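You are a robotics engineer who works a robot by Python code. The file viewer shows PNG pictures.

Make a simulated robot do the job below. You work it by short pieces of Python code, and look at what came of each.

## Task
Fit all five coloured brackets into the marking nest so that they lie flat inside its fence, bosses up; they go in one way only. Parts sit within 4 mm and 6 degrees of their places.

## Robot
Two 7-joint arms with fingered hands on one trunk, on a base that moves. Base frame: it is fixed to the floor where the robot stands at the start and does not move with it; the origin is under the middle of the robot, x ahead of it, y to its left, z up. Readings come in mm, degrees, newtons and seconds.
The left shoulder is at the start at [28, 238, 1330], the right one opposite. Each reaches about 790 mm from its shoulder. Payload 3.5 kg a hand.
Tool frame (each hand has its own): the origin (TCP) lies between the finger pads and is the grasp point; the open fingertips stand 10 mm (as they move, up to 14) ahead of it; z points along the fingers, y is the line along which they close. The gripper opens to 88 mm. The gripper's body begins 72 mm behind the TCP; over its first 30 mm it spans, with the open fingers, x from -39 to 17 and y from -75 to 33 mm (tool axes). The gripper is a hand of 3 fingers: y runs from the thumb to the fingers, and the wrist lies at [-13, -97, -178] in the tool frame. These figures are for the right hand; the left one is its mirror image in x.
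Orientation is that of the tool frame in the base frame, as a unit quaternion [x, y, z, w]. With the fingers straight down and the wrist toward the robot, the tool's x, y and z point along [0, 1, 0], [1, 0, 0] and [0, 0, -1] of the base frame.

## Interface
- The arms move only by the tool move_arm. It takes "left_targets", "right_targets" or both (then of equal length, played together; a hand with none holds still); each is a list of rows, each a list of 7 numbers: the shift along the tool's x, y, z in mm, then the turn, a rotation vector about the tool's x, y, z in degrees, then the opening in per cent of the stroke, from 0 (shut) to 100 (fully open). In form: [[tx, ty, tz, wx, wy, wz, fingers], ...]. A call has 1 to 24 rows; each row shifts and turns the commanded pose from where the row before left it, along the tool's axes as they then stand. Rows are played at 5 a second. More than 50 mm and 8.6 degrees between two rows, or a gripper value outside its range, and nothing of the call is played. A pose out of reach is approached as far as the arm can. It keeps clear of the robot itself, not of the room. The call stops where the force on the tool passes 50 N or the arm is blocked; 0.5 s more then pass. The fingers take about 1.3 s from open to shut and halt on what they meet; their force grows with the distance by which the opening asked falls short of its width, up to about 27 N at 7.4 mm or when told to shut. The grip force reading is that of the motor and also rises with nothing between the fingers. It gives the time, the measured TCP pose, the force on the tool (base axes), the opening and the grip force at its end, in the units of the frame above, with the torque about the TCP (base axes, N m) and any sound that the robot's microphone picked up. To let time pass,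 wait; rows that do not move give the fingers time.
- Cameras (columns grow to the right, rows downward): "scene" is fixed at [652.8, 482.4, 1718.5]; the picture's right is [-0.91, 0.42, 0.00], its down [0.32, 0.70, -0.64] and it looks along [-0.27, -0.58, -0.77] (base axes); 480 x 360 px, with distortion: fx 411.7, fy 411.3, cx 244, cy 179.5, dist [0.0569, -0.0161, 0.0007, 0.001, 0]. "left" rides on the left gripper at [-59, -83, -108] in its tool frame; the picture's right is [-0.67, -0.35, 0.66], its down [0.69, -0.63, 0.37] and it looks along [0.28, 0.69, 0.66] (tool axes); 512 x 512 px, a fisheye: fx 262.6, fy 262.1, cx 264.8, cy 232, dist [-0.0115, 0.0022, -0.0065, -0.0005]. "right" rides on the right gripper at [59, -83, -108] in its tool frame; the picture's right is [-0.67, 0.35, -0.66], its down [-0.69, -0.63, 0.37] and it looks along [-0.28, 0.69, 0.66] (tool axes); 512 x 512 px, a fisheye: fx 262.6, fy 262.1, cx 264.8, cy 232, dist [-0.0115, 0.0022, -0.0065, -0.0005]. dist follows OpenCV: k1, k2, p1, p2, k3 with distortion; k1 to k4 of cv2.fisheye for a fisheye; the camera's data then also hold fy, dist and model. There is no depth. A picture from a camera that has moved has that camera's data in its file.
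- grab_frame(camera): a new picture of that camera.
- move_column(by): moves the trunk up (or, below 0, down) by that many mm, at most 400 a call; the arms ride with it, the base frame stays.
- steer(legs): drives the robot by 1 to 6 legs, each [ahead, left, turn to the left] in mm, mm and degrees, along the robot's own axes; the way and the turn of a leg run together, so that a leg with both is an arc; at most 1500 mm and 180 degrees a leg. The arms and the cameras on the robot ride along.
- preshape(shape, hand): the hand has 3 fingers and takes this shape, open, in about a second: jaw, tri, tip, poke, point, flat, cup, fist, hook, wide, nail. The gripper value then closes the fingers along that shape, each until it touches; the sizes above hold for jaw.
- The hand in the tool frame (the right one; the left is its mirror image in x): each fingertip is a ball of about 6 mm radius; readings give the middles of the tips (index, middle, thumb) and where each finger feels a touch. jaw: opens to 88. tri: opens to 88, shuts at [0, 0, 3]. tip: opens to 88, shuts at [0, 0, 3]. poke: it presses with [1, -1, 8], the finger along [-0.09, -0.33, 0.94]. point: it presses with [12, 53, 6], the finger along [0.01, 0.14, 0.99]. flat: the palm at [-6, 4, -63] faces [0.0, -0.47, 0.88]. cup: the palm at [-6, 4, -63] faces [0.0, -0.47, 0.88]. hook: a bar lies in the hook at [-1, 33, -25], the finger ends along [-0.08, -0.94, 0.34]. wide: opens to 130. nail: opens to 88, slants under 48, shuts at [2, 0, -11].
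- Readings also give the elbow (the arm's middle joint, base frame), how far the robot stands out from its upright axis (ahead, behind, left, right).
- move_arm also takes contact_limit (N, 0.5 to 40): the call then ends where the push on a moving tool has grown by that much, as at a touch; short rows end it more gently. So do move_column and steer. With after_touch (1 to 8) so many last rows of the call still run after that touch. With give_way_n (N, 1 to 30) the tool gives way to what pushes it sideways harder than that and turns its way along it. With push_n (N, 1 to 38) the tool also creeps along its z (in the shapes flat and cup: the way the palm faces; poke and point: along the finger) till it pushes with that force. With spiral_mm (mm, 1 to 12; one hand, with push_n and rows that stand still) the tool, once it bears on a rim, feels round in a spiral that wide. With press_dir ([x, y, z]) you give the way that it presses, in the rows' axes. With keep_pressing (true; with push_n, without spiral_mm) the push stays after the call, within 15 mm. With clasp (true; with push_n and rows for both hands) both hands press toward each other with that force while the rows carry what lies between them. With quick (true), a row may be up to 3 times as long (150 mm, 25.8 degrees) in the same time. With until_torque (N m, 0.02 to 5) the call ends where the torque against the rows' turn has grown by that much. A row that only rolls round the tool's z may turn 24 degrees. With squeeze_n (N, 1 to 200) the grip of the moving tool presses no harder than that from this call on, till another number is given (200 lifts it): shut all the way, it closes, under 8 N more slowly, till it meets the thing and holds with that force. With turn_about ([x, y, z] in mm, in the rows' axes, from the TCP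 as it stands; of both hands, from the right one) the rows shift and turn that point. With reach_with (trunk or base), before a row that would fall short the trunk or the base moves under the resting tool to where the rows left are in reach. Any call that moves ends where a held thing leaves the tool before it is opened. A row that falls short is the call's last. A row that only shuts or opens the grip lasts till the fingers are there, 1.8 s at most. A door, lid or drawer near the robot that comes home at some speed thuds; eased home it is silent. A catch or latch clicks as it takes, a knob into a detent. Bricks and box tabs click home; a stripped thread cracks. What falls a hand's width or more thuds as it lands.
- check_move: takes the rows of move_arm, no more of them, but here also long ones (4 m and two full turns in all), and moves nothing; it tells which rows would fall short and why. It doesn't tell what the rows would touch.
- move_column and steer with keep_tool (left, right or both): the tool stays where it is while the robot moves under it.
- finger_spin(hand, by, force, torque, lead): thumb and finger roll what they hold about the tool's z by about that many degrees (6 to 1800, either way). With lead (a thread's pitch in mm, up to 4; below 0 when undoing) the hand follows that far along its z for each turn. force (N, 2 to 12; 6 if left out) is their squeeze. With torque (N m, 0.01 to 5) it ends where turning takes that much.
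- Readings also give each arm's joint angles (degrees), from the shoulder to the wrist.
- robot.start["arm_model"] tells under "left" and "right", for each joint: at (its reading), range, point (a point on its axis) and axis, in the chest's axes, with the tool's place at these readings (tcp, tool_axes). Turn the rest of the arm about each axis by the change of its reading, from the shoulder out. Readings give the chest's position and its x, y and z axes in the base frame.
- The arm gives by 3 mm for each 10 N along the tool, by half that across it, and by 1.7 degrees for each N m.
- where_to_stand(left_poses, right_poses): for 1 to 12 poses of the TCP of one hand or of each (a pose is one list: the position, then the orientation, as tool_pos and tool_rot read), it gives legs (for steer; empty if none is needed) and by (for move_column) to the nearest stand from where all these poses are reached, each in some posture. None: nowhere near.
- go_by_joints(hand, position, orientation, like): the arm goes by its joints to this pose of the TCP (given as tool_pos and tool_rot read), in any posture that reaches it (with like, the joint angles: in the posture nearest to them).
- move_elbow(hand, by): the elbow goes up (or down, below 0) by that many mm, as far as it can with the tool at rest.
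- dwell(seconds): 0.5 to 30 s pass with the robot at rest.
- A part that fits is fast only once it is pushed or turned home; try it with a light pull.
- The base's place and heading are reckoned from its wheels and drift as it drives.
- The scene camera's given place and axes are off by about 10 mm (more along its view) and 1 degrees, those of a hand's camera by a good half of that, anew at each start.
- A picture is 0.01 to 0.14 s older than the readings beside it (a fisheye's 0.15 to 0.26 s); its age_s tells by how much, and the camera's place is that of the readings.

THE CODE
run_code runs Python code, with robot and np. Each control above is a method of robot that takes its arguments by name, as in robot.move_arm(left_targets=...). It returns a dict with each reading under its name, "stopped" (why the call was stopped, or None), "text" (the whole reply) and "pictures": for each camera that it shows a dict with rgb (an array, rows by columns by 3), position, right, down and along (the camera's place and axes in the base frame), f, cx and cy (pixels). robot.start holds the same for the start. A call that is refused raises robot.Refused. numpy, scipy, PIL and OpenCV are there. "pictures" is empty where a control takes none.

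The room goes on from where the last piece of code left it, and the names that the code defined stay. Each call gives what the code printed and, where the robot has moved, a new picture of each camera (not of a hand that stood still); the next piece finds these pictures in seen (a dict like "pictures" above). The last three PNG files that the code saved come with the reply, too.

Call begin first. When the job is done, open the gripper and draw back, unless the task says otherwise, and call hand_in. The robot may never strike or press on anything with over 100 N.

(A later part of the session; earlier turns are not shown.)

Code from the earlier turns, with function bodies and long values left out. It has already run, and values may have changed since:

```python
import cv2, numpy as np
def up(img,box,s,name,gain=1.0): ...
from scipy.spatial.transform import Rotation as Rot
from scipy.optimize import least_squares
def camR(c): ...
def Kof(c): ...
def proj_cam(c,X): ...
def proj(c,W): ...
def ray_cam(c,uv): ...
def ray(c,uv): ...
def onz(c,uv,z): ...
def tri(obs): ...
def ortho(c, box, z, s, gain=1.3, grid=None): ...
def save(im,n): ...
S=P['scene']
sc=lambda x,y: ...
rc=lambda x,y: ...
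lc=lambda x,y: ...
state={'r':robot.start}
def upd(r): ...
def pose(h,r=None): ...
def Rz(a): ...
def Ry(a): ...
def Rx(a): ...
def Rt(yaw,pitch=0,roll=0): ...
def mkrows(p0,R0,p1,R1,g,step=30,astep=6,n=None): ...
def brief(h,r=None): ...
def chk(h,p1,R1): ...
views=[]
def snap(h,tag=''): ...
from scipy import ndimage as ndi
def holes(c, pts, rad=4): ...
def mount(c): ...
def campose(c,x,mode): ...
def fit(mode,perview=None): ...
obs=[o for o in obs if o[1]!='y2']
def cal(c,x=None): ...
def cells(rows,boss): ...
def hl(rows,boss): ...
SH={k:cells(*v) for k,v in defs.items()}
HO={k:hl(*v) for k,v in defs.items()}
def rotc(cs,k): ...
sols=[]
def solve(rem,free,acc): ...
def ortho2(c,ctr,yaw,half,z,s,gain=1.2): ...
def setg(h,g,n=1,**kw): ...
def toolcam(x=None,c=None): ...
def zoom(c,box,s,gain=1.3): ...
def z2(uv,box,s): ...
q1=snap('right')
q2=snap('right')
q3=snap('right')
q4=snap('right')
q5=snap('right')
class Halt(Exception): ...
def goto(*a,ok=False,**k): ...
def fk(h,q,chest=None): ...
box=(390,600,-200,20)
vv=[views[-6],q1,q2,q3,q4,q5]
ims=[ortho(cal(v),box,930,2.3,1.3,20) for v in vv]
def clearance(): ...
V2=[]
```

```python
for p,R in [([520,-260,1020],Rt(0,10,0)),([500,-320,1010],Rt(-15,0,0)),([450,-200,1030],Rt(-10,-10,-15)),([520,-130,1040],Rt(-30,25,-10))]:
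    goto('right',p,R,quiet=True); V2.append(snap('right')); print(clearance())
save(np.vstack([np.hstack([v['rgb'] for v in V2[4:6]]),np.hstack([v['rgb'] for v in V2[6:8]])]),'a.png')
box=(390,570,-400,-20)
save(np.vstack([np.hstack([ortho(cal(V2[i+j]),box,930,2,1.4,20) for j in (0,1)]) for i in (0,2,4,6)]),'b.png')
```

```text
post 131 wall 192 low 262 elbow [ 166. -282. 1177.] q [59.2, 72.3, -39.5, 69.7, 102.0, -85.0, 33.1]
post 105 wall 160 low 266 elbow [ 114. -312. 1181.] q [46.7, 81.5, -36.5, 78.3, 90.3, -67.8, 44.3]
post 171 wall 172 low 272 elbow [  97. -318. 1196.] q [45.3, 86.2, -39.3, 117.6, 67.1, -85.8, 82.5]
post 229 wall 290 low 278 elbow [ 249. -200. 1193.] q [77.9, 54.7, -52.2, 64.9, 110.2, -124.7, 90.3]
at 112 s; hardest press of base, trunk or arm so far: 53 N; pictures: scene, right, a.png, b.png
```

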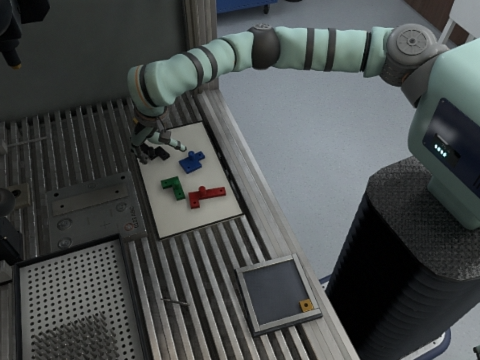

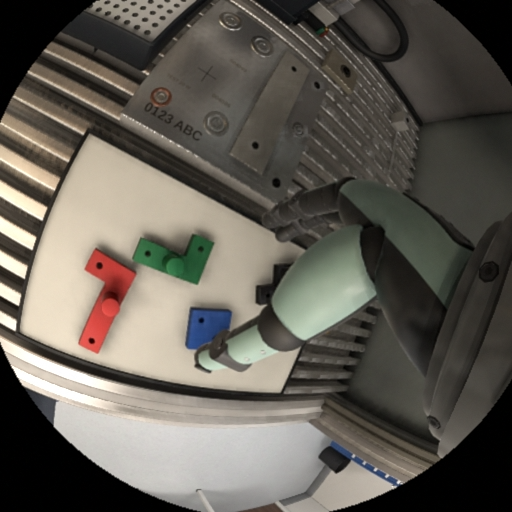

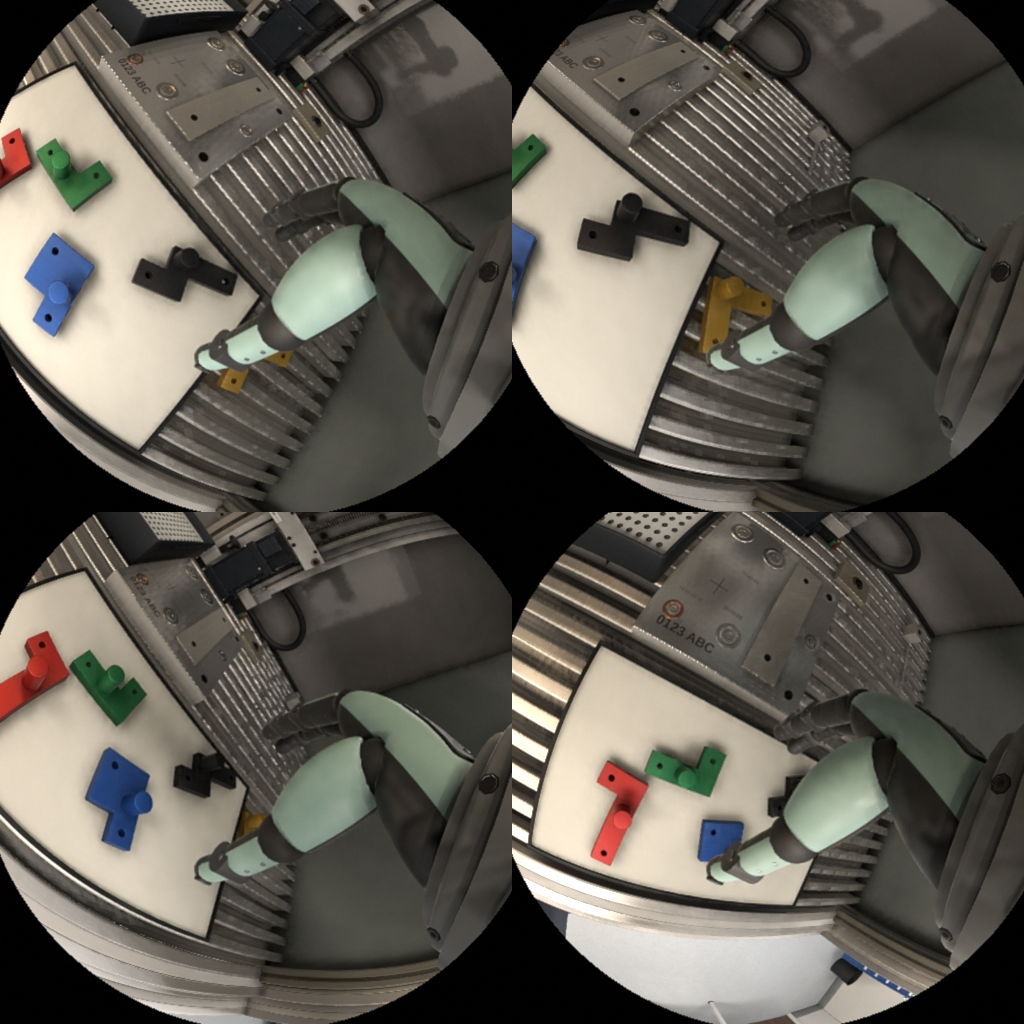

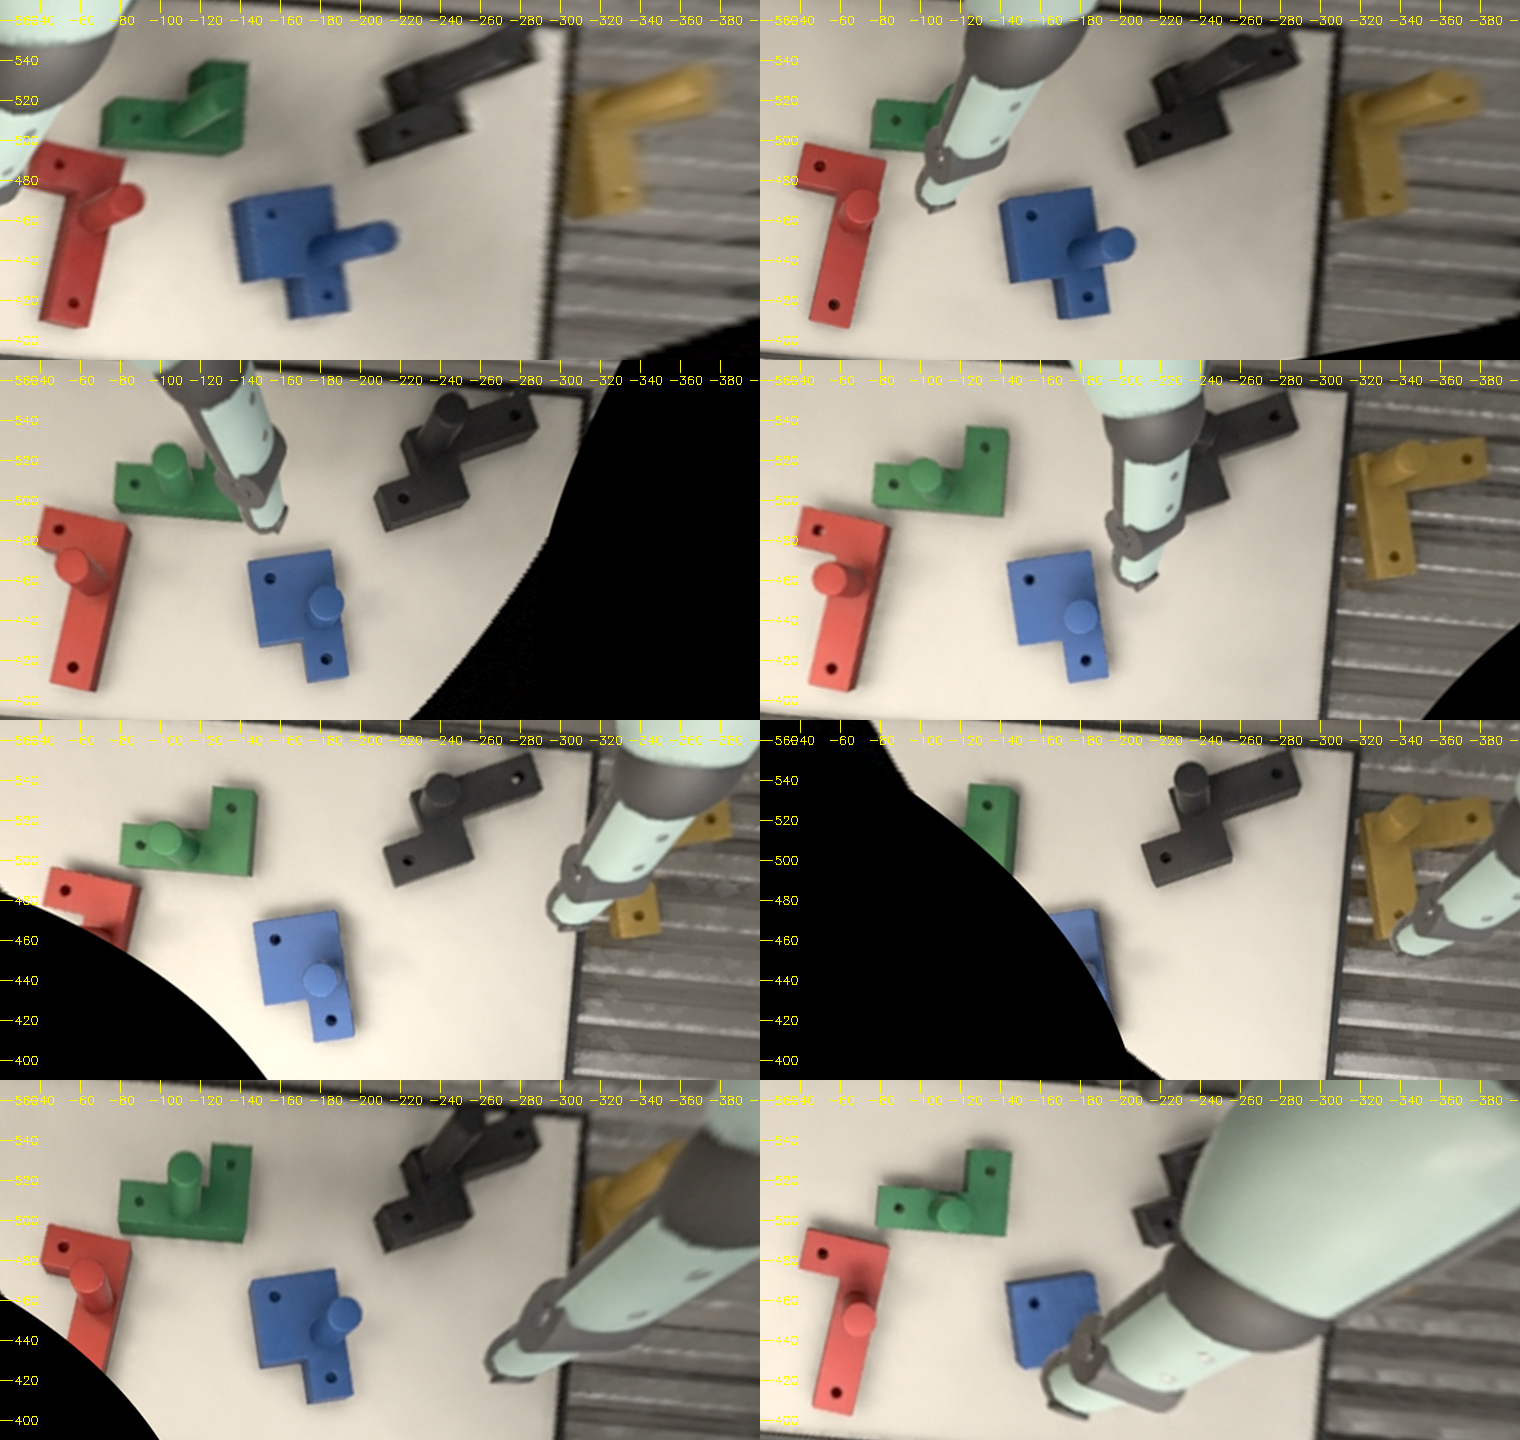

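```python
LM={'g1':(508,-88,930),'g2':(527,-134,930),'r1':(486,-50,930),'r2':(417,-57,930),'b1':(461,-155,930),'b2':(421,-183,930),'k1':(501,-222,930),'k2':(543,-278,930),'y1':(472,-339,923),'y2':(520,-373,923),'p1':(615.5,-185,937),'p2':(639,-147,940),'p3':(759,-157.5,940),'p4':(765.5,-198,937)}
vis=[['g1','r1','r2','b1','b2'],['g1','r1','r2','b1','b2','k1'],['g1','r1','r2','b1','b2','k1','p2'],['g1','g2','r1','r2','b1','b2','k2','y1','y2'],['g1','g2','r1','b1','b2','k1','y1','y2','p1','p2','p3','p4'],['g2','k1','k2','y2','p1','p2','p3','p4'],['g1','g2','r1','b1','b2','k1','p1','p2'],['g1','g2','r1','r2','b1','p1','p2','p3','p4']]
obs2=[];tiles=[]
def findhole(c,uv,rad,search=4):
    g=cv2.GaussianBlur(c['rgb'].astype(np.float32).max(2),(0,0),1.0); g2=cv2.GaussianBlur(c['rgb'].astype(np.float32).max(2),(0,0),3.0)
    d=g/(g2+3); ui,vi=int(round(uv[0])),int(round(uv[1]))
    w=d[vi-search:vi+search+1,ui-search:ui+search+1]; j=np.unravel_index(w.argmin(),w.shape)
    return holes(c,[(ui-search+j[1],vi-search+j[0])],rad)[0]
for c,ks in zip(V2,vis):
    cc=cal(c)
    for k in ks:
        uv=proj(cc,LM[k])[0]; d=np.linalg.norm(LM[k]-cc['position']); rad=int(np.clip(round(262*2.6/d+2.2),4,7))
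        h=findhole(c,uv,rad); obs2.append((c,k+'_',h))
        ui,vi=int(round(h[0])),int(round(h[1])); box=(ui-10,vi-10,ui+11,vi+11); im=zoom(c,box,5,1.6)
        cv2.drawMarker(im,tuple(int(round(a)) for a in z2(h,box,5)),(255,255,0),0,8); cv2.putText(im,k,(2,12),0,0.45,(255,255,255)); tiles.append(im)
while len(tiles)%12: tiles.append(tiles[0]*0)
save(np.vstack([np.hstack(tiles[i:i+12]) for i in range(0,len(tiles),12)]),'a.png')
obs1=list(obs); obs=obs1+obs2
names=sorted(set(k for _,k,_ in obs))
X0=np.array([tri([(cal(c),uv) for c,kk,uv in obs if kk==k])[0] for k in names])
for mode in ('tcp','cam'):
    s,r=fit(mode)
    s,r=fit(mode,(0.7,0.12))
    print({k:np.round(x,1).tolist() for k,x in zip(names,s.x[6:6+3*len(names)].reshape(-1,3)) if k.endswith('_')})
    print(s.x[6+3*len(names):].reshape(-1,6).std(0))
    J=s.jac; print('sd',np.sqrt(np.diag(np.linalg.inv(J.T@J)))[:6])
```

```text
tcp None mount [-4.32  0.82 -1.71  0.41  0.42 -0.76] rms 0.8329721992593287 med 0.2828995674853374
tcp (0.7, 0.12) mount [-4.43  1.39 -1.35  0.35  0.25 -0.78] rms 0.4984233223808711 med 0.054677365258186235
{'b1_': [461.8, -155.5, 935.1], 'b2_': [421.3, -183.6, 935.1], 'g1_': [509.5, -87.8, 935.4], 'g2_': [527.8, -133.4, 935.5], 'k1_': [501.3, -222.2, 935.6], 'k2_': [543.8, -278.1, 935.2], 'p1_': [615.8, -184.5, 943.0], 'p2_': [639.2, -146.6, 946.1], 'p3_': [758.8, -157.2, 946.2], 'p4_': [765.5, -198.0, 943.1], 'r1_': [486.7, -49.6, 935.2], 'r2_': [417.5, -56.5, 935.0], 'y1_': [473.3, -338.2, 934.8], 'y2_': [510.8, -346.4, 965.9]}
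[0.35 0.37 0.72 0.04 0.05 0.1 ]
sd [0.55 0.68 1.28 0.12 0.13 0.11]
cam None mount [-4.86  0.83  0.15  0.23  0.2  -0.7 ] rms 0.766140314088441 med 0.3085192905422929
cam (0.7, 0.12) mount [-4.6   0.64 -0.22  0.31  0.25 -0.73] rms 0.4878546056037894 med 0.06090246760433615
{'b1_': [460.3, -155.8, 934.0], 'b2_': [419.8, -183.9, 933.9], 'g1_': [508.1, -88.1, 934.4], 'g2_': [526.3, -133.8, 934.5], 'k1_': [499.8, -222.7, 934.3], 'k2_': [542.3, -278.8, 933.6], 'p1_': [614.3, -185.1, 941.8], 'p2_': [637.8, -147.1, 944.9], 'p3_': [757.3, -157.9, 945.2], 'p4_': [764.0, -198.7, 942.0], 'r1_': [485.3, -50.0, 934.1], 'r2_': [416.1, -56.8, 934.0], 'y1_': [471.3, -336.5, 936.3], 'y2_': [509.1, -347.0, 964.5]}
[0.35 0.3  0.36 0.06 0.05 0.09]
sd [0.55 0.67 1.26 0.12 0.12 0.11]
at 112 s; hardest press of base, trunk or arm so far: 53 N; pictures: a.png
```

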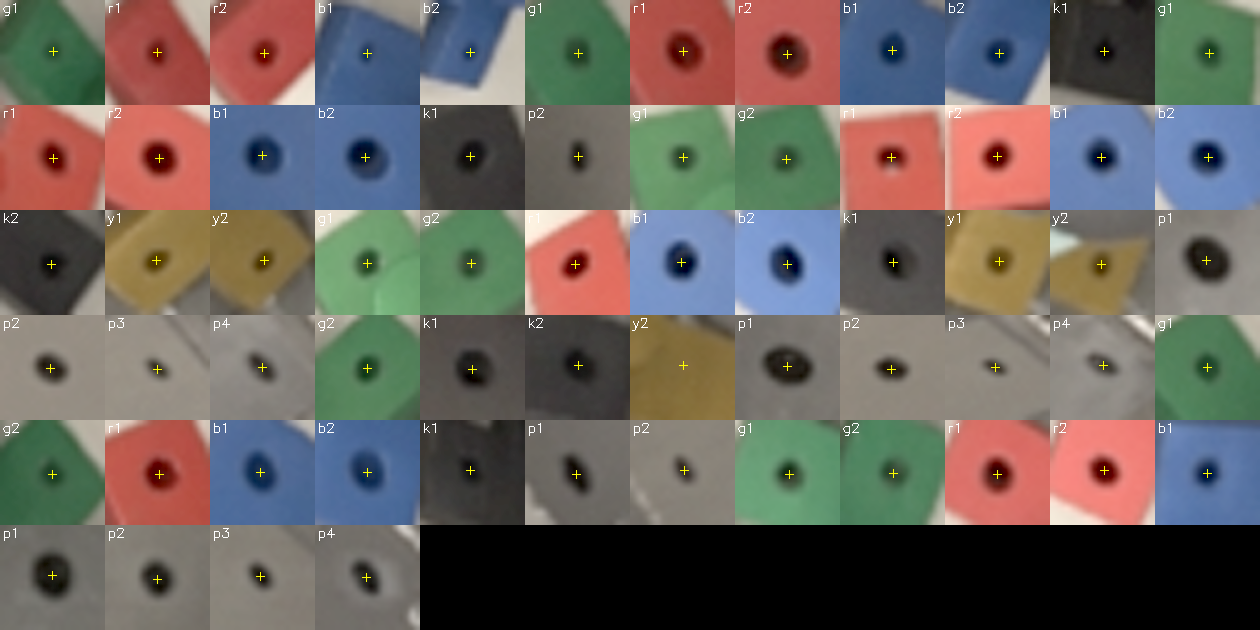

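```python
obs=[o for o in obs if not (o[1]=='y2_' and o[0] is V2[5])]
X0=np.array([tri([(cal(c),uv) for c,kk,uv in obs if kk==k])[0] for k in names])
s,r=fit('cam',(0.7,0.12)); xm=s.x[:6].copy()
cs=[]
for c,_,_ in obs:
    if not any(c is d for d in cs): cs.append(c)
pv=s.x[6+3*len(names):].reshape(-1,6)
LMF={k:x for k,x in zip(names,s.x[6:6+3*len(names)].reshape(-1,3))}
print({k:v.round(1).tolist() for k,v in LMF.items() if k.endswith('_')})
def calba(c):
    i=[j for j,d in enumerate(cs) if d is c][0]; p,R=campose(c,xm,'cam')
    d=dict(c); d['position']=p+pv[i,:3]; d['right'],d['down'],d['along']=(R@Rot.from_rotvec(np.radians(pv[i,3:])).as_matrix()).T; return d
PITCH=22.
def outline(cs_,e):
    S_=set(cs_); ed={}
    for x,y in cs_:
        for (dx,dy),a,b in (((0,-1),(-.5,-.5),(.5,-.5)),((1,0),(.5,-.5),(.5,.5)),((0,1),(.5,.5),(-.5,.5)),((-1,0),(-.5,.5),(-.5,-.5))):
            if (x+dx,y+dy) not in S_: ed[(x+a[0],y+a[1])]=(x+b[0],y+b[1])
    p=next(iter(ed)); L_=[p]
    while ed[L_[-1]]!=p: L_.append(ed[L_[-1]])
    L_=np.array(L_); out=[]
    for i in range(len(L_)):
        d0=L_[i]-L_[i-1]; d1=L_[(i+1)%len(L_)]-L_[i]
        if np.allclose(d0,d1): continue
        out.append(L_[i]*PITCH+e*(np.array([-d0[1],d0[0]])+np.array([-d1[1],d1[0]])))
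    return np.array(out)
DIM=dict(e=1.0,T=8.,rb=7.,hb=20.)
def part_mask(c,n,p,R,dim,ss=4):
    ol=outline(SH[n],dim['e']); m=np.zeros((512*ss,512*ss),np.uint8)
    def fill(P3,hull=False):
        uv=((proj(c,P3@R.T+p)+.5)*ss-.5); q=np.round(uv*16).astype(np.int32)
        if hull: q=cv2.convexHull(q)
        cv2.fillPoly(m,[q],255,shift=4)
    dense=np.vstack([np.linspace(ol[i],ol[(i+1)%len(ol)],8,endpoint=False) for i in range(len(ol))])
    fill(np.c_[dense,np.zeros(len(dense))])
    for i in range(len(dense)):
        a,b=dense[i],dense[(i+1)%len(dense)]
        fill(np.array([[*a,0],[*b,0],[*b,-dim['T']],[*a,-dim['T']]]))
    t=np.linspace(0,2*np.pi,32); ci=np.c_[np.cos(t),np.sin(t)]*dim['rb']
    fill(np.vstack([np.c_[ci,np.zeros(32)],np.c_[ci,np.full(32,dim['hb'])]]),True)
    return m
def part_samples(c,n,p,R,dim):
    # returns list of (func(dim)->point, tangent, outward) in the part frame
    cp=R.T@(c['position']-p); ol=outline(SH[n],0); out=[]
    for i in range(len(ol)):
        a,b=ol[i],ol[(i+1)%len(ol)]; Ln=np.linalg.norm(b-a); t=(b-a)/Ln; nn=np.array([t[1],-t[0]])
        bot=(cp[:2]-a)@nn>-dim['e']
        for s_ in np.arange(3.5,Ln-3,1.5):
            q=a+t*s_
            out.append(([*q,0],[[-nn[0],-nn[1],0],[0,0,-1.*bot],[0,0,0],[0,0,0]],[*t,0],[*nn,0]))
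    d=cp[:2]/np.linalg.norm(cp[:2]); a0=np.arctan2(d[1],d[0]); D=np.linalg.norm(cp[:2])
    if D>dim['rb']*1.5:
        al=np.arccos(dim['rb']/D)
        for sg in (1,-1):
            u=np.array([np.cos(a0+sg*al),np.sin(a0+sg*al),0])
            for f in np.linspace(.15,.9,8): out.append(([0,0,0],[[0,0,0],[0,0,0],u,[0,0,f]],[0,0,1],u))
        for a in np.linspace(a0+al+.1,a0+2*np.pi-al-.1,14):
            u=np.array([np.cos(a),np.sin(a),0]); out.append(([0,0,0],[[0,0,0],[0,0,0],u,[0,0,1]],[-u[1],u[0],0],u))
    return [np.array(x,float) for x in zip(*out)]
dv=lambda dim:np.array([dim['e'],dim['T'],dim['rb'],dim['hb']])
def img_normals(c,W,Tn,On):
    uv=proj(c,W); t=proj(c,W+.2*Tn)-uv; t/=np.linalg.norm(t,axis=1)[:,None]; nn=np.c_[t[:,1],-t[:,0]]
    nn*=np.sign(((proj(c,W+.2*On)-uv)*nn).sum(1))[:,None]
    return uv,nn
def profiles(c,uv,nn,rng):
    ss=np.arange(-rng-2,rng+2.01,.25); t=np.c_[-nn[:,1],nn[:,0]]; im=c['rgb'].astype(np.float32); acc=0
    for o in (-.8,0,.8):
        Pq=(uv+t*o)[:,None,:]+ss[None,:,None]*nn[:,None,:]
        acc=acc+cv2.remap(im,Pq[...,0].astype(np.float32),Pq[...,1].astype(np.float32),cv2.INTER_CUBIC)
    return ss,acc/3
def feat(n,Pq):
    r,g,b=Pq[...,0],Pq[...,1],Pq[...,2]
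    if n=='red': return r-1.15*g
    if n=='green': return g-.93*r
    if n=='blue': return b-.85*r
    if n=='yellow': return (r+g)/2-1.1*b
    return -(r+g+b)/3
def edge_find(ss,f,rng):
    g=-ndi.gaussian_filter1d(f,2.0,axis=1,order=1)*4
    gg=np.where(np.abs(ss)[None]<=rng,g,-1e9); j=gg.argmax(1); i=np.arange(len(j))
    a,b,cc=g[i,j-1],g[i,j],g[i,j+1]; off=np.clip(.5*(a-cc)/np.minimum(a-2*b+cc,-1e-6),-1,1)
    ok=(b>=a)&(b>=cc)
    return ss[j]+off*.25,b*ok
HAND_OPEN=np.array([(193,345),(225,322),(268,295),(290,255),(268,245),(258,215),(300,190),(350,172),(400,180),(512,220),(512,512),(415,512),(420,370),(378,300),(290,352),(245,372),(200,378)],np.int32)
def handmask(poly):
    m=np.zeros((512,512),np.uint8); cv2.fillPoly(m,[poly],1)
    yy,xx=np.mgrid[:512,:512]; m[np.hypot(xx-264.8,yy-232)>272]=1; m[:4]=1;m[-4:]=1;m[:,:4]=1;m[:,-4:]=1
    return cv2.dilate(m,np.ones((5,5),np.uint8))>0
HM=handmask(HAND_OPEN)
def look(m,uv,ss=1):
    q=np.round((uv+.5)*ss-.5).astype(int); q=np.clip(q,0,m.shape[0]-1); return m[q[:,1],q[:,0]]
def part_meas(c,n,p,R,dim,hm,rng=3,thr=4):
    B,Dm,Tn,On=part_samples(c,n,p,R,dim); W=(B+np.einsum('k,nkj->nj',dv(dim),Dm))@R.T+p
    uv,nn=img_normals(c,W,Tn@R.T,On@R.T); m=part_mask(c,n,p,R,dim)
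    keep=(look(m,uv+nn*1,4)==0)&(look(m,uv+nn*3.5,4)==0)&~look(hm,uv)&~look(hm,uv+nn*2)
    B,Dm,uv,nn=B[keep],Dm[keep],uv[keep],nn[keep]
    if len(B)==0: return B,Dm,uv,nn
    ss,Pq=profiles(c,uv,nn,rng); o,g=edge_find(ss,feat(n,Pq),rng); k=g>thr
    return B[k],Dm[k],(uv+nn*o[:,None])[k],nn[k]
def pose_from_holes(n,a,b):
    h=np.array(HO[n],float)*PITCH; best=None
    d=b[:2]-a[:2]; dh=h[1]-h[0]; yaw=np.degrees(np.arctan2(d[1],d[0])-np.arctan2(dh[1],dh[0])); yaw=(yaw+180)%360-180
    R=Rz(yaw); p=(a+b)/2-R@np.r_[h.mean(0),0]; return p,yaw
print(HO)
PP={'green':pose_from_holes('green',LMF['g2_'],LMF['g1_']),'red':pose_from_holes('red',LMF['r1_'],LMF['r2_']),'blue':pose_from_holes('blue',LMF['b1_'],LMF['b2_']),'black':pose_from_holes('black',LMF['k2_'],LMF['k1_']),'yellow':pose_from_holes('yellow',LMF['y2_'],LMF['y1_'])}
print(PP)
CV=[calba(c) for c in V2[1:]]
for n in ('red','blue','green','black'):
    dim=dict(DIM); v=np.r_[PP[n][0],PP[n][1],dv(dim)]
    for it,rng in enumerate((5,3,2,2)):
        dim=dict(zip(('e','T','rb','hb'),v[4:])); ms=[part_meas(c,n,v[:3],Rz(v[3]),dim,HM,rng) for c in CV]
        def res(v):
            o=[((proj(c,(B+np.einsum('k,nkj->nj',v[4:],Dm))@Rz(v[3]).T+v[:3])-uv)*nn).sum(1) for c,(B,Dm,uv,nn) in zip(CV,ms) if len(B)]
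            return np.concatenate(o)
        so=least_squares(res,v,loss='cauchy',f_scale=.4); v=so.x
    print(n,v,len(so.fun),np.median(np.abs(so.fun)))
```

```text
cam (0.7, 0.12) mount [-4.5   0.56 -0.37  0.27  0.28 -0.72] rms 0.11332510097893869 med 0.05608830863261005
{'b1_': [460.1, -156.0, 934.2], 'b2_': [419.6, -184.0, 934.1], 'g1_': [508.0, -88.3, 934.5], 'g2_': [526.2, -134.0, 934.7], 'k1_': [499.5, -222.6, 934.9], 'k2_': [540.9, -278.0, 935.6], 'p1_': [614.2, -185.2, 942.0], 'p2_': [637.8, -147.3, 945.1], 'p3_': [757.5, -158.1, 945.2], 'p4_': [764.2, -199.0, 942.0], 'r1_': [485.3, -50.1, 934.3], 'r2_': [416.0, -56.9, 934.2], 'y1_': [471.9, -342.1, 929.4], 'y2_': [521.4, -378.4, 930.5]}
{'green': [(1, -1), (0, 1)], 'red': [(1, 1), (-2, 0)], 'blue': [(1, 1), (-1, 0)], 'black': [(0, -2), (-1, 1)], 'yellow': [(0, -2), (-2, 0)]}
{'green': (array([ 506.17, -110.21,  934.61]), np.float64(-4.841746981610328)), 'red': (array([458.92, -66.65, 934.25]), np.float64(-12.84167498718682)), 'blue': (array([ 441.41, -180.89,  934.15]), np.float64(8.11168433841101)), 'black': (array([ 527.17, -236.42,  935.27]), np.float64(18.326660780891814)), 'yellow': (array([ 515.06, -335.19,  929.95]), np.float64(8.71324875791774))}
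red [459.04 -66.88 934.3  -12.8    0.92   8.5    7.62  19.81] 705 0.08715048220122182
blue [ 441.61 -180.96  933.26    8.23    0.76   -0.23    7.47   20.34] 710 0.15382718749754298
green [ 506.32 -110.4   934.6    -4.51    1.12    8.72    7.28   19.28] 622 0.2413933631621885
black [ 528.02 -236.93  934.06   18.38    0.76    8.36    7.63   20.32] 805 0.12490334126377163
at 112 s; hardest press of base, trunk or arm so far: 53 N; pictures: none, as the robot has not moved
```

```python
DIM=dict(e=0.85,T=8.3,rb=7.55,hb=20.)
goto('right',[545,-45,1000],Rt(10),g=20); print(clearance())
goto('right',[545,-45,952],Rt(10),step=15)
r=goto('right',[545,-45,928],Rt(10),step=1.5,contact_limit=2.5,ok=True); print(r['text'])
goto('right',[545,-45,1010],Rt(10),step=20)
setg('right',60)
N2=[]
for p,R in [([470,130,1040],Rt(20,5)),([450,190,1000],Rt(45,0)),([420,220,1000],Rt(90,0)),([470,215,990],Rt(15,0)),([390,200,990],Rt(30,0))]:
    goto('right',p,R,quiet=True); N2.append(snap('right'))
print(clearance())
ims=[ortho2(cal(c),(416,216),-9,75,940,3.5,1.0) for c in N2]; ims.append(ims[0]*0)
save(np.vstack([np.hstack(ims[:3]),np.hstack(ims[3:])]),'a.png')
```

```text
right t 115.7 pos [ 548.9  -46.  1002. ] ypr [ 9.82 -0.4  -0.12] F [0.0, -0.2, -1.1] M [0.0, -0.03, -0.01] w 15.6 gf 0.1 stop None
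post 205 wall 261 low 208 elbow [ 214. -229. 1123.] q [59.2, 55.2, -38.9, 89.5, 79.7, -83.4, 54.0]
right t 117.0 pos [544.2 -45.5 950.9] ypr [9.66 0.22 0.26] F [0.6, -0.2, -0.2] M [0.06, 0.0, -0.02] w 16.9 gf 0.0 stop None
right t 120.2 pos [543.4 -46.4 935.6] ypr [10.3   0.15  0.18] F [1.4, 1.6, 1.8] M [0.02, -0.01, -0.01] w 17.8 gf 0.1 stop stopped in row 14 (right hand): the force on the tool changed by as much as was asked; the commanded pose now lies on the row's line, as far along as the tool got
clock: 120.2
left_tool_pos: [234.0, 503.4, 1148.9]
left_tool_rot: [0.865, 0.502, 0.001, -0.001]
left_ft_force: [0.2, -0.1, -0.2]
left_moment: [0.0, 0.0, 0.01]
left_gripper_width: 87.9
left_finger_force: 0.0
left_shape: jaw
left_fingertips: [[-5.6, 49.3, 1.8], [9.2, 49.7, 2.7], [0.0, -50.1, 1.7]]
left_joint angles: [0.9, 83.9, 44.9, 139.9, 136.4, -103.6, 54.2]
left_elbow: [-4.5, 744.6, 1177.3]
right_tool_pos: [543.4, -46.4, 935.6]
right_tool_rot: [0.641, 0.768, 0.0, -0.002]
right_ft_force: [1.4, 1.6, 1.8]
right_moment: [0.02, -0.01, -0.01]
right_gripper_width: 17.8
right_finger_force: 0.1
right_shape: tri
right_fingertips: [[7.0, 14.9, 2.9], [-7.0, 15.0, 2.9], [-0.1, -15.0, 1.8]]
right_touch: [[6.5, 15.4, 10.6], -, [3.4, -18.2, 10.2]]
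right_joint angles: [53.2, 52.2, -40.5, 87.4, 72.4, -75.7, 50.7]
right_elbow: [205.3, -226.4, 1092.0]
right joints allow a turn about the tool's z of: [120.0, -90.0]
trunk travel left (down, up): [-268.0, 187.0]
robot x, y, heading: [-63.6, 205.4, 0.3]
stands out: [654.0, 250.0, 611.0, 505.0]
chest position: [-62.2, 203.2, 1191.0]
chest axes: [[0.9954, 0.0042, -0.0957], [-0.0043, 1.0, -0.0005], [0.0957, 0.0009, 0.9954]]
hardest press of base, trunk or arm so far: 53 N
stops so far: 3
stopped in row 14 (right hand): the force on the tool changed by as much as was asked; the commanded pose now lies on the row's line, as far along as the tool got
right t 121.3 pos [ 546.   -45.1 1009.8] ypr [ 9.82 -0.13 -0.34] F [0.3, -0.7, -0.3] M [0.03, -0.03, 0.03] w 17.9 gf 0.1 stop None
post 291 wall 353 low 182 elbow [ 260. -137. 1097.] q [65.7, 36.4, -53.7, 116.4, 75.8, -101.2, 84.3]
at 135 s; hardest press of base, trunk or arm so far: 53 N; pictures: scene, right, a.png
```

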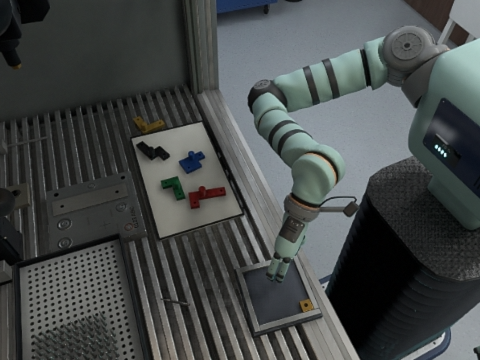

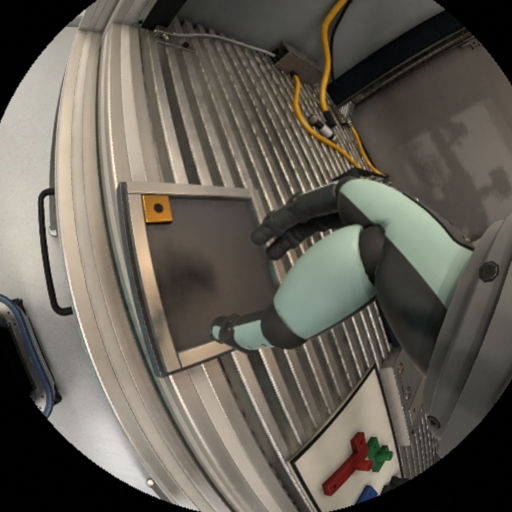

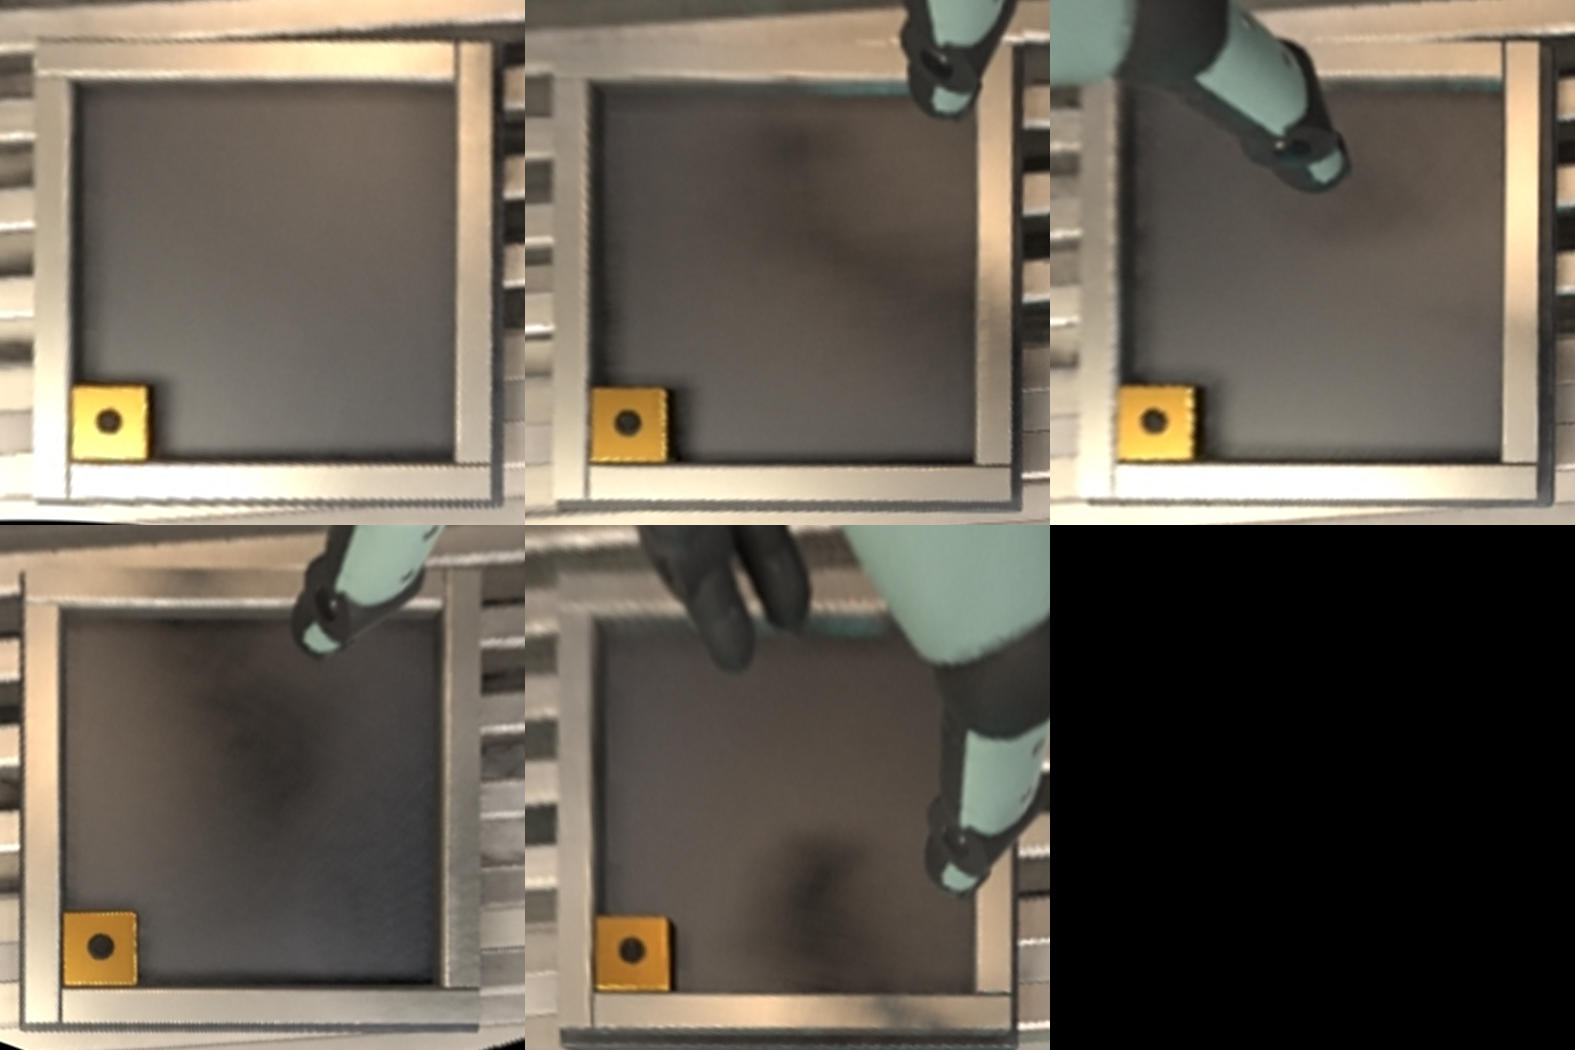

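```python
HAND_60=np.array([(207,318),(240,308),(270,300),(280,270),(262,262),(245,235),(280,200),(335,178),(350,165),(400,175),(512,220),(512,512),(415,512),(420,370),(378,300),(295,352),(245,357),(210,345)],np.int32)
HM60=handmask(HAND_60)
# nest params: hx,hy half inner sizes, fence width, key inner edges, key z, key hole x,y
ND=np.array([55.6,55.6,10.,-33.6,33.6,0.,-44.5,44.5])
def nest_samples(nd):
    hx,hy,w,kx,ky,kz,_,_=nd; o=[]
    for t in np.arange(-50,51,2.):
        o.append(([hx,t,0],[0,1,0],[-1,0,0],0)); o.append(([t,-hy,0],[1,0,0],[0,1,0],1))
        if t<30: o.append(([-hx,t,0],[0,1,0],[1,0,0],2))
        if t>-30: o.append(([t,hy,0],[1,0,0],[0,-1,0],3))
        o.append(([-hx-w,t,0],[0,1,0],[-1,0,0],4))
    for t in np.arange(3,19.1,1.):
        o.append(([kx,ky+t,kz],[0,1,0],[1,0,0],5)); o.append(([kx-t,ky,kz],[1,0,0],[0,-1,0],6))
    for t in np.arange(2,8.1,1.):
        o.append(([hx+t,-hy,0],[1,0,0],[0,1,0],7)); o.append(([-hx,-hy-t,0],[0,1,0],[1,0,0],8)); o.append(([-hx-t,hy,0],[1,0,0],[0,1,0],9))
    return [np.array(x) for x in zip(*o)]
def nest_meas(c,p,R,nd,hm,rng,types=range(10)):
    B,Tn,On,ty=nest_samples(nd); uv,nn=img_normals(c,B@R.T+p,Tn@R.T,On@R.T)
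    ss,Pq=profiles(c,uv,nn,rng); lum=Pq.mean(2)
    f=np.where(((ty==5)|(ty==6))[:,None],Pq[...,0]-.6*Pq[...,2],lum)
    o,g=edge_find(ss,f,rng)
    # seams: dark lines
    k=ty>=7; d2=ndi.gaussian_filter1d(lum,2.5,axis=1,order=2)*16; d2=np.where(np.abs(ss)[None]<=min(rng,2.5),d2,-1e9); j=d2.argmax(1)
    o=np.where(k,ss[j],o); g=np.where(k,d2.max(1)*.6,g)
    ok=(g>6)&~look(hm,uv)&~look(hm,uv+nn*2)&~look(hm,uv-nn*2)&np.isin(ty,list(types))
    kh=proj(c,R@np.array([nd[6],nd[7],nd[5]])+p)[0]
    try: kh=None if look(hm,kh[None])[0] else findhole(c,kh,int(round(262*3.5/np.linalg.norm(R@np.array([nd[6],nd[7],nd[5]])+p-c['position'])+2.5)),int(rng+1))
    except Exception: kh=None
    return ok,uv+nn*o[:,None],nn,ty,kh
def shiftcam(c,d):
    e=dict(c); e['position']=c['position']+d[:3]; e['right'],e['down'],e['along']=(camR(c)@Rot.from_rotvec(np.radians(d[3:])).as_matrix()).T; return e
CN=[cal(c) for c in N2]
v=np.r_[416.5,216.8,940,-8.8,ND,np.zeros(6*len(CN))]
for rng in (5,3,2,1.5):
    ms=[nest_meas(shiftcam(c,v[12+6*i:18+6*i]),v[:3],Rz(v[3]),v[4:12],HM60,rng) for i,c in enumerate(CN)]
    def res(v,split=False):
        B=nest_samples(v[4:12])[0]@Rz(v[3]).T+v[:3]; o=[]; K=Rz(v[3])@np.array([v[10],v[11],v[9]])+v[:3]; oo=[]
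        for i,(c,(ok,uv,nn,ty,kh)) in enumerate(zip(CN,ms)):
            cc=shiftcam(c,v[12+6*i:18+6*i]); e=((proj(cc,B)-uv)*nn).sum(1); o.append(e[ok]); oo.append([np.median(e[ok&(ty==t)]) if (ok&(ty==t)).any() else np.nan for t in range(10)])
            if kh is not None: o+= [proj(cc,K)[0]-kh]*6
        if split: return np.array(oo)
        pv=v[12:].reshape(-1,6)
        return np.r_[np.concatenate(o),(pv[:,:3]/.5).ravel()*.5,(pv[:,3:]/.1).ravel()*.5]
    def rho(z):
        out=np.array([np.log1p(z),1/(1+z),-1/(1+z)**2]); k=6*len(CN); out[0,-k:]=z[-k:]; out[1,-k:]=1; out[2,-k:]=0; return out
    so=least_squares(res,v,loss=rho,f_scale=.4); v=so.x
print(v[:4],v[4:12]); print(v[12:].reshape(-1,6)); print(res(v,True))
ims=[]
for i,c in enumerate(CN):
    im=ortho2(shiftcam(c,v[12+6*i:18+6*i]),v[:2],v[3],70,v[2],4,1.0)
    for a in (-55,-33,-11,11,33,55):
        q=int((70-a)*4); cv2.line(im,(q,60),(q,500),(0,255,255),1); cv2.line(im,(60,q),(500,q),(0,255,255),1)
    ims.append(im)
ims.append(ims[0]*0); save(np.vstack([np.hstack(ims[:3]),np.hstack(ims[3:])]),'a.png')
vn=v.copy()
```

```text
[414.35 218.23 936.78  -9.11] [ 56.15  56.43   9.78 -33.58  33.52   0.3  -43.45  44.41]
[[ 0.3   0.49  0.5   0.15 -0.    0.01]
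 [ 0.3  -0.12 -0.56 -0.04 -0.04 -0.06]
 [-0.06 -0.05 -1.16  0.04  0.06 -0.04]
 [-0.14 -0.59  0.62 -0.04  0.06  0.06]
 [-0.4   0.26  0.6  -0.02  0.02  0.08]]
[[ 0.03 -0.   -0.04 -0.07 -0.07  0.01 -0.07 -0.25 -0.5   0.  ]
 [ 0.06  0.    0.03  0.02  0.01  0.08 -0.15   nan -0.5  -0.25]
 [ 0.37 -0.05  0.04 -0.26 -0.1  -0.05 -0.02 -0.5  -0.75 -0.5 ]
 [-0.13  0.06 -0.    0.23 -0.02 -0.08  0.18 -0.   -0.5   1.  ]
 [-0.76  0.06  0.19  0.09  0.16  0.05  0.06   nan -0.27  0.26]]
at 135 s; hardest press of base, trunk or arm so far: 53 N; pictures: a.png
```

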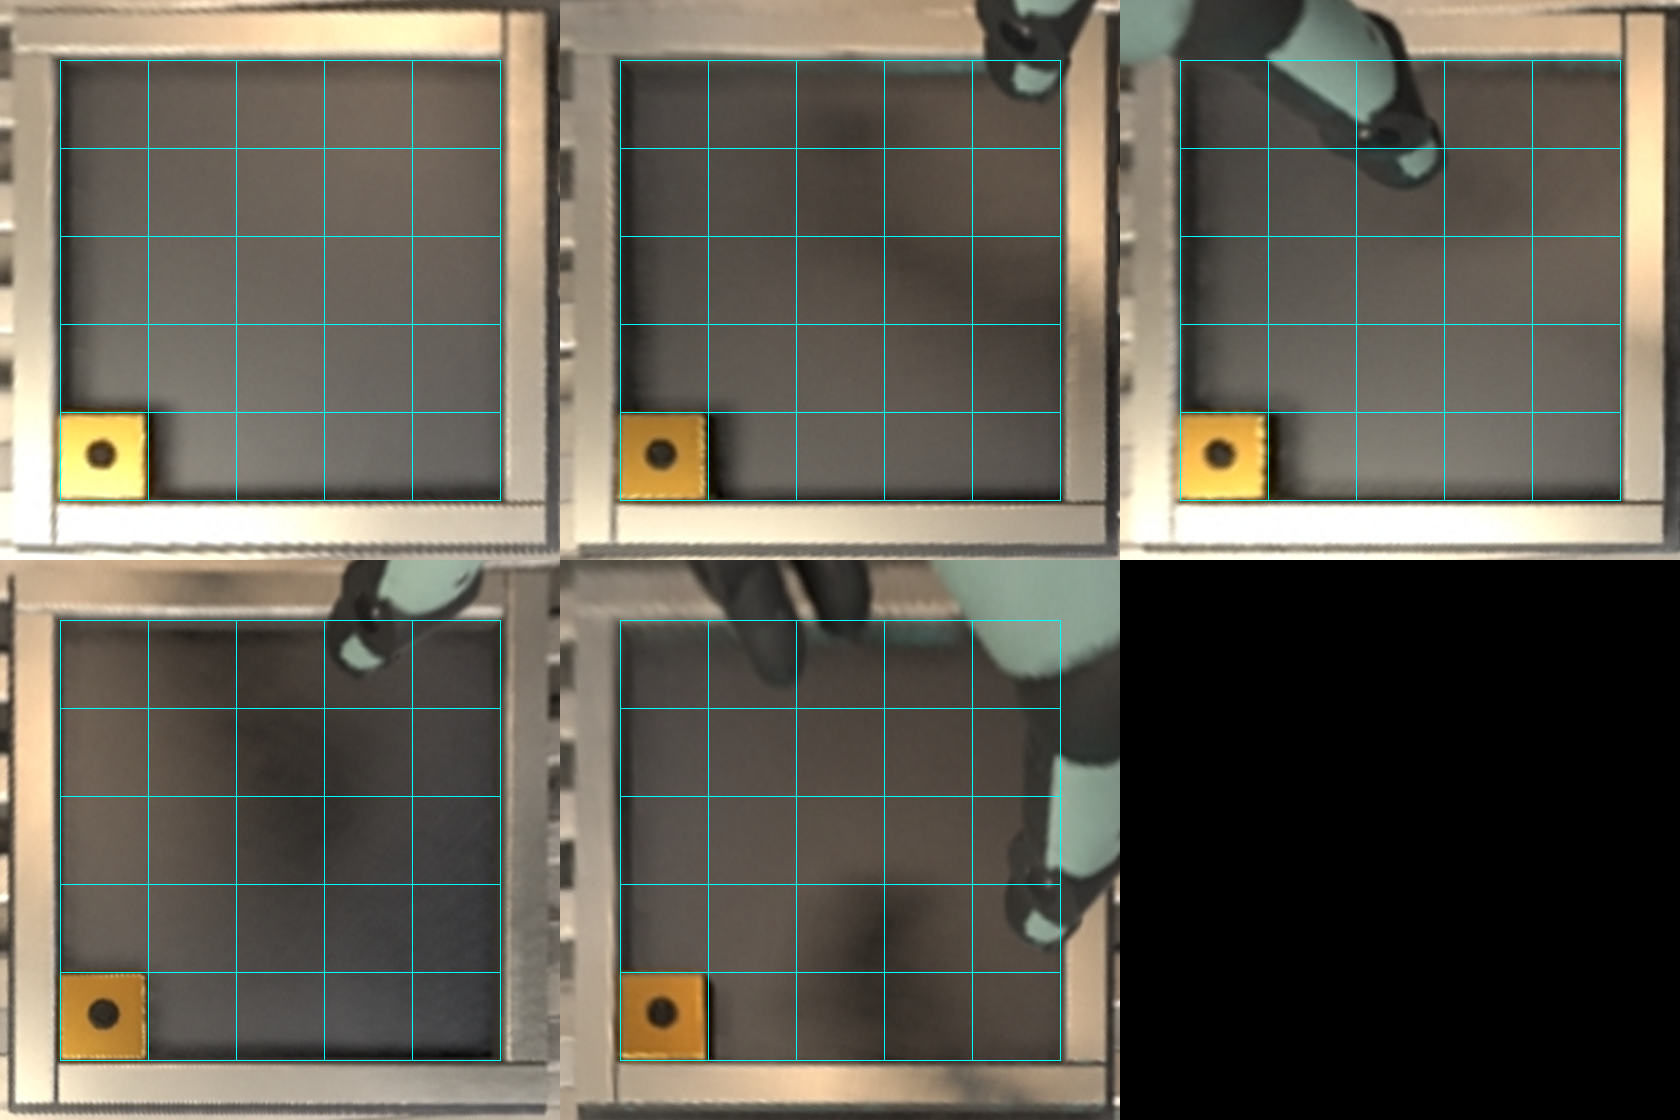

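```python
NP=vn[:3].copy(); NYAW=vn[3]; ND=vn[4:12].copy()
TGT={n:(np.array([(b[0]-2)*PITCH,(b[1]-2)*PITCH]),k*90 if k<3 else -90) for n,k,b,_ in sols[0]}
print(TGT)
tri18=[v for v in views if v['tag']=='tri18'][0]
tc=toolcam(c=tri18)
HAND_G=np.array([(222,292),(250,286),(270,288),(262,282),(250,270),(236,262),(240,245),(280,205),(335,180),(350,170),(400,177),(512,220),(512,512),(415,512),(420,370),(378,300),(295,337),(270,332),(235,322),(222,310)],np.int32)
HMG=handmask(HAND_G)
rowsim=[]
for n in ('red','yellow','blue','black','green'):
    dyaw=NYAW+TGT[n][1]-PP[n][1]; ims=[]
    for py in (0,20,40,60,80,100):
        Rtool=Rt(py); Rp=Rtool.T@Rz(NYAW+TGT[n][1]); m=part_mask(tc,n,np.array([0,0,15.]),Rp,DIM,1)
        im=tri18['rgb'].copy(); im[~HMG]=200; im[(m>0)&~HMG]=(200,40,40)
        for h in HO[n]: cv2.circle(im,tuple(proj(tc,Rp@np.r_[np.array(h)*PITCH,0]+[0,0,15.])[0].round().astype(int).tolist()),3,(0,0,255),-1)
        im=np.ascontiguousarray(im[190:420,120:370]); cv2.putText(im,f'{n} place {py} pick {py-dyaw:.0f}',(2,14),0,.45,(0,0,0)); ims.append(im)
    rowsim.append(np.hstack(ims))
save(np.vstack(rowsim),'a.png')
```

```text
{'green': (array([22., 22.]), 90), 'red': (array([-44., -22.]), -90), 'blue': (array([ 22., -44.]), 0), 'black': (array([0., 0.]), 90), 'yellow': (array([-22.,  44.]), 90)}
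at 135 s; hardest press of base, trunk or arm so far: 53 N; pictures: a.png
```

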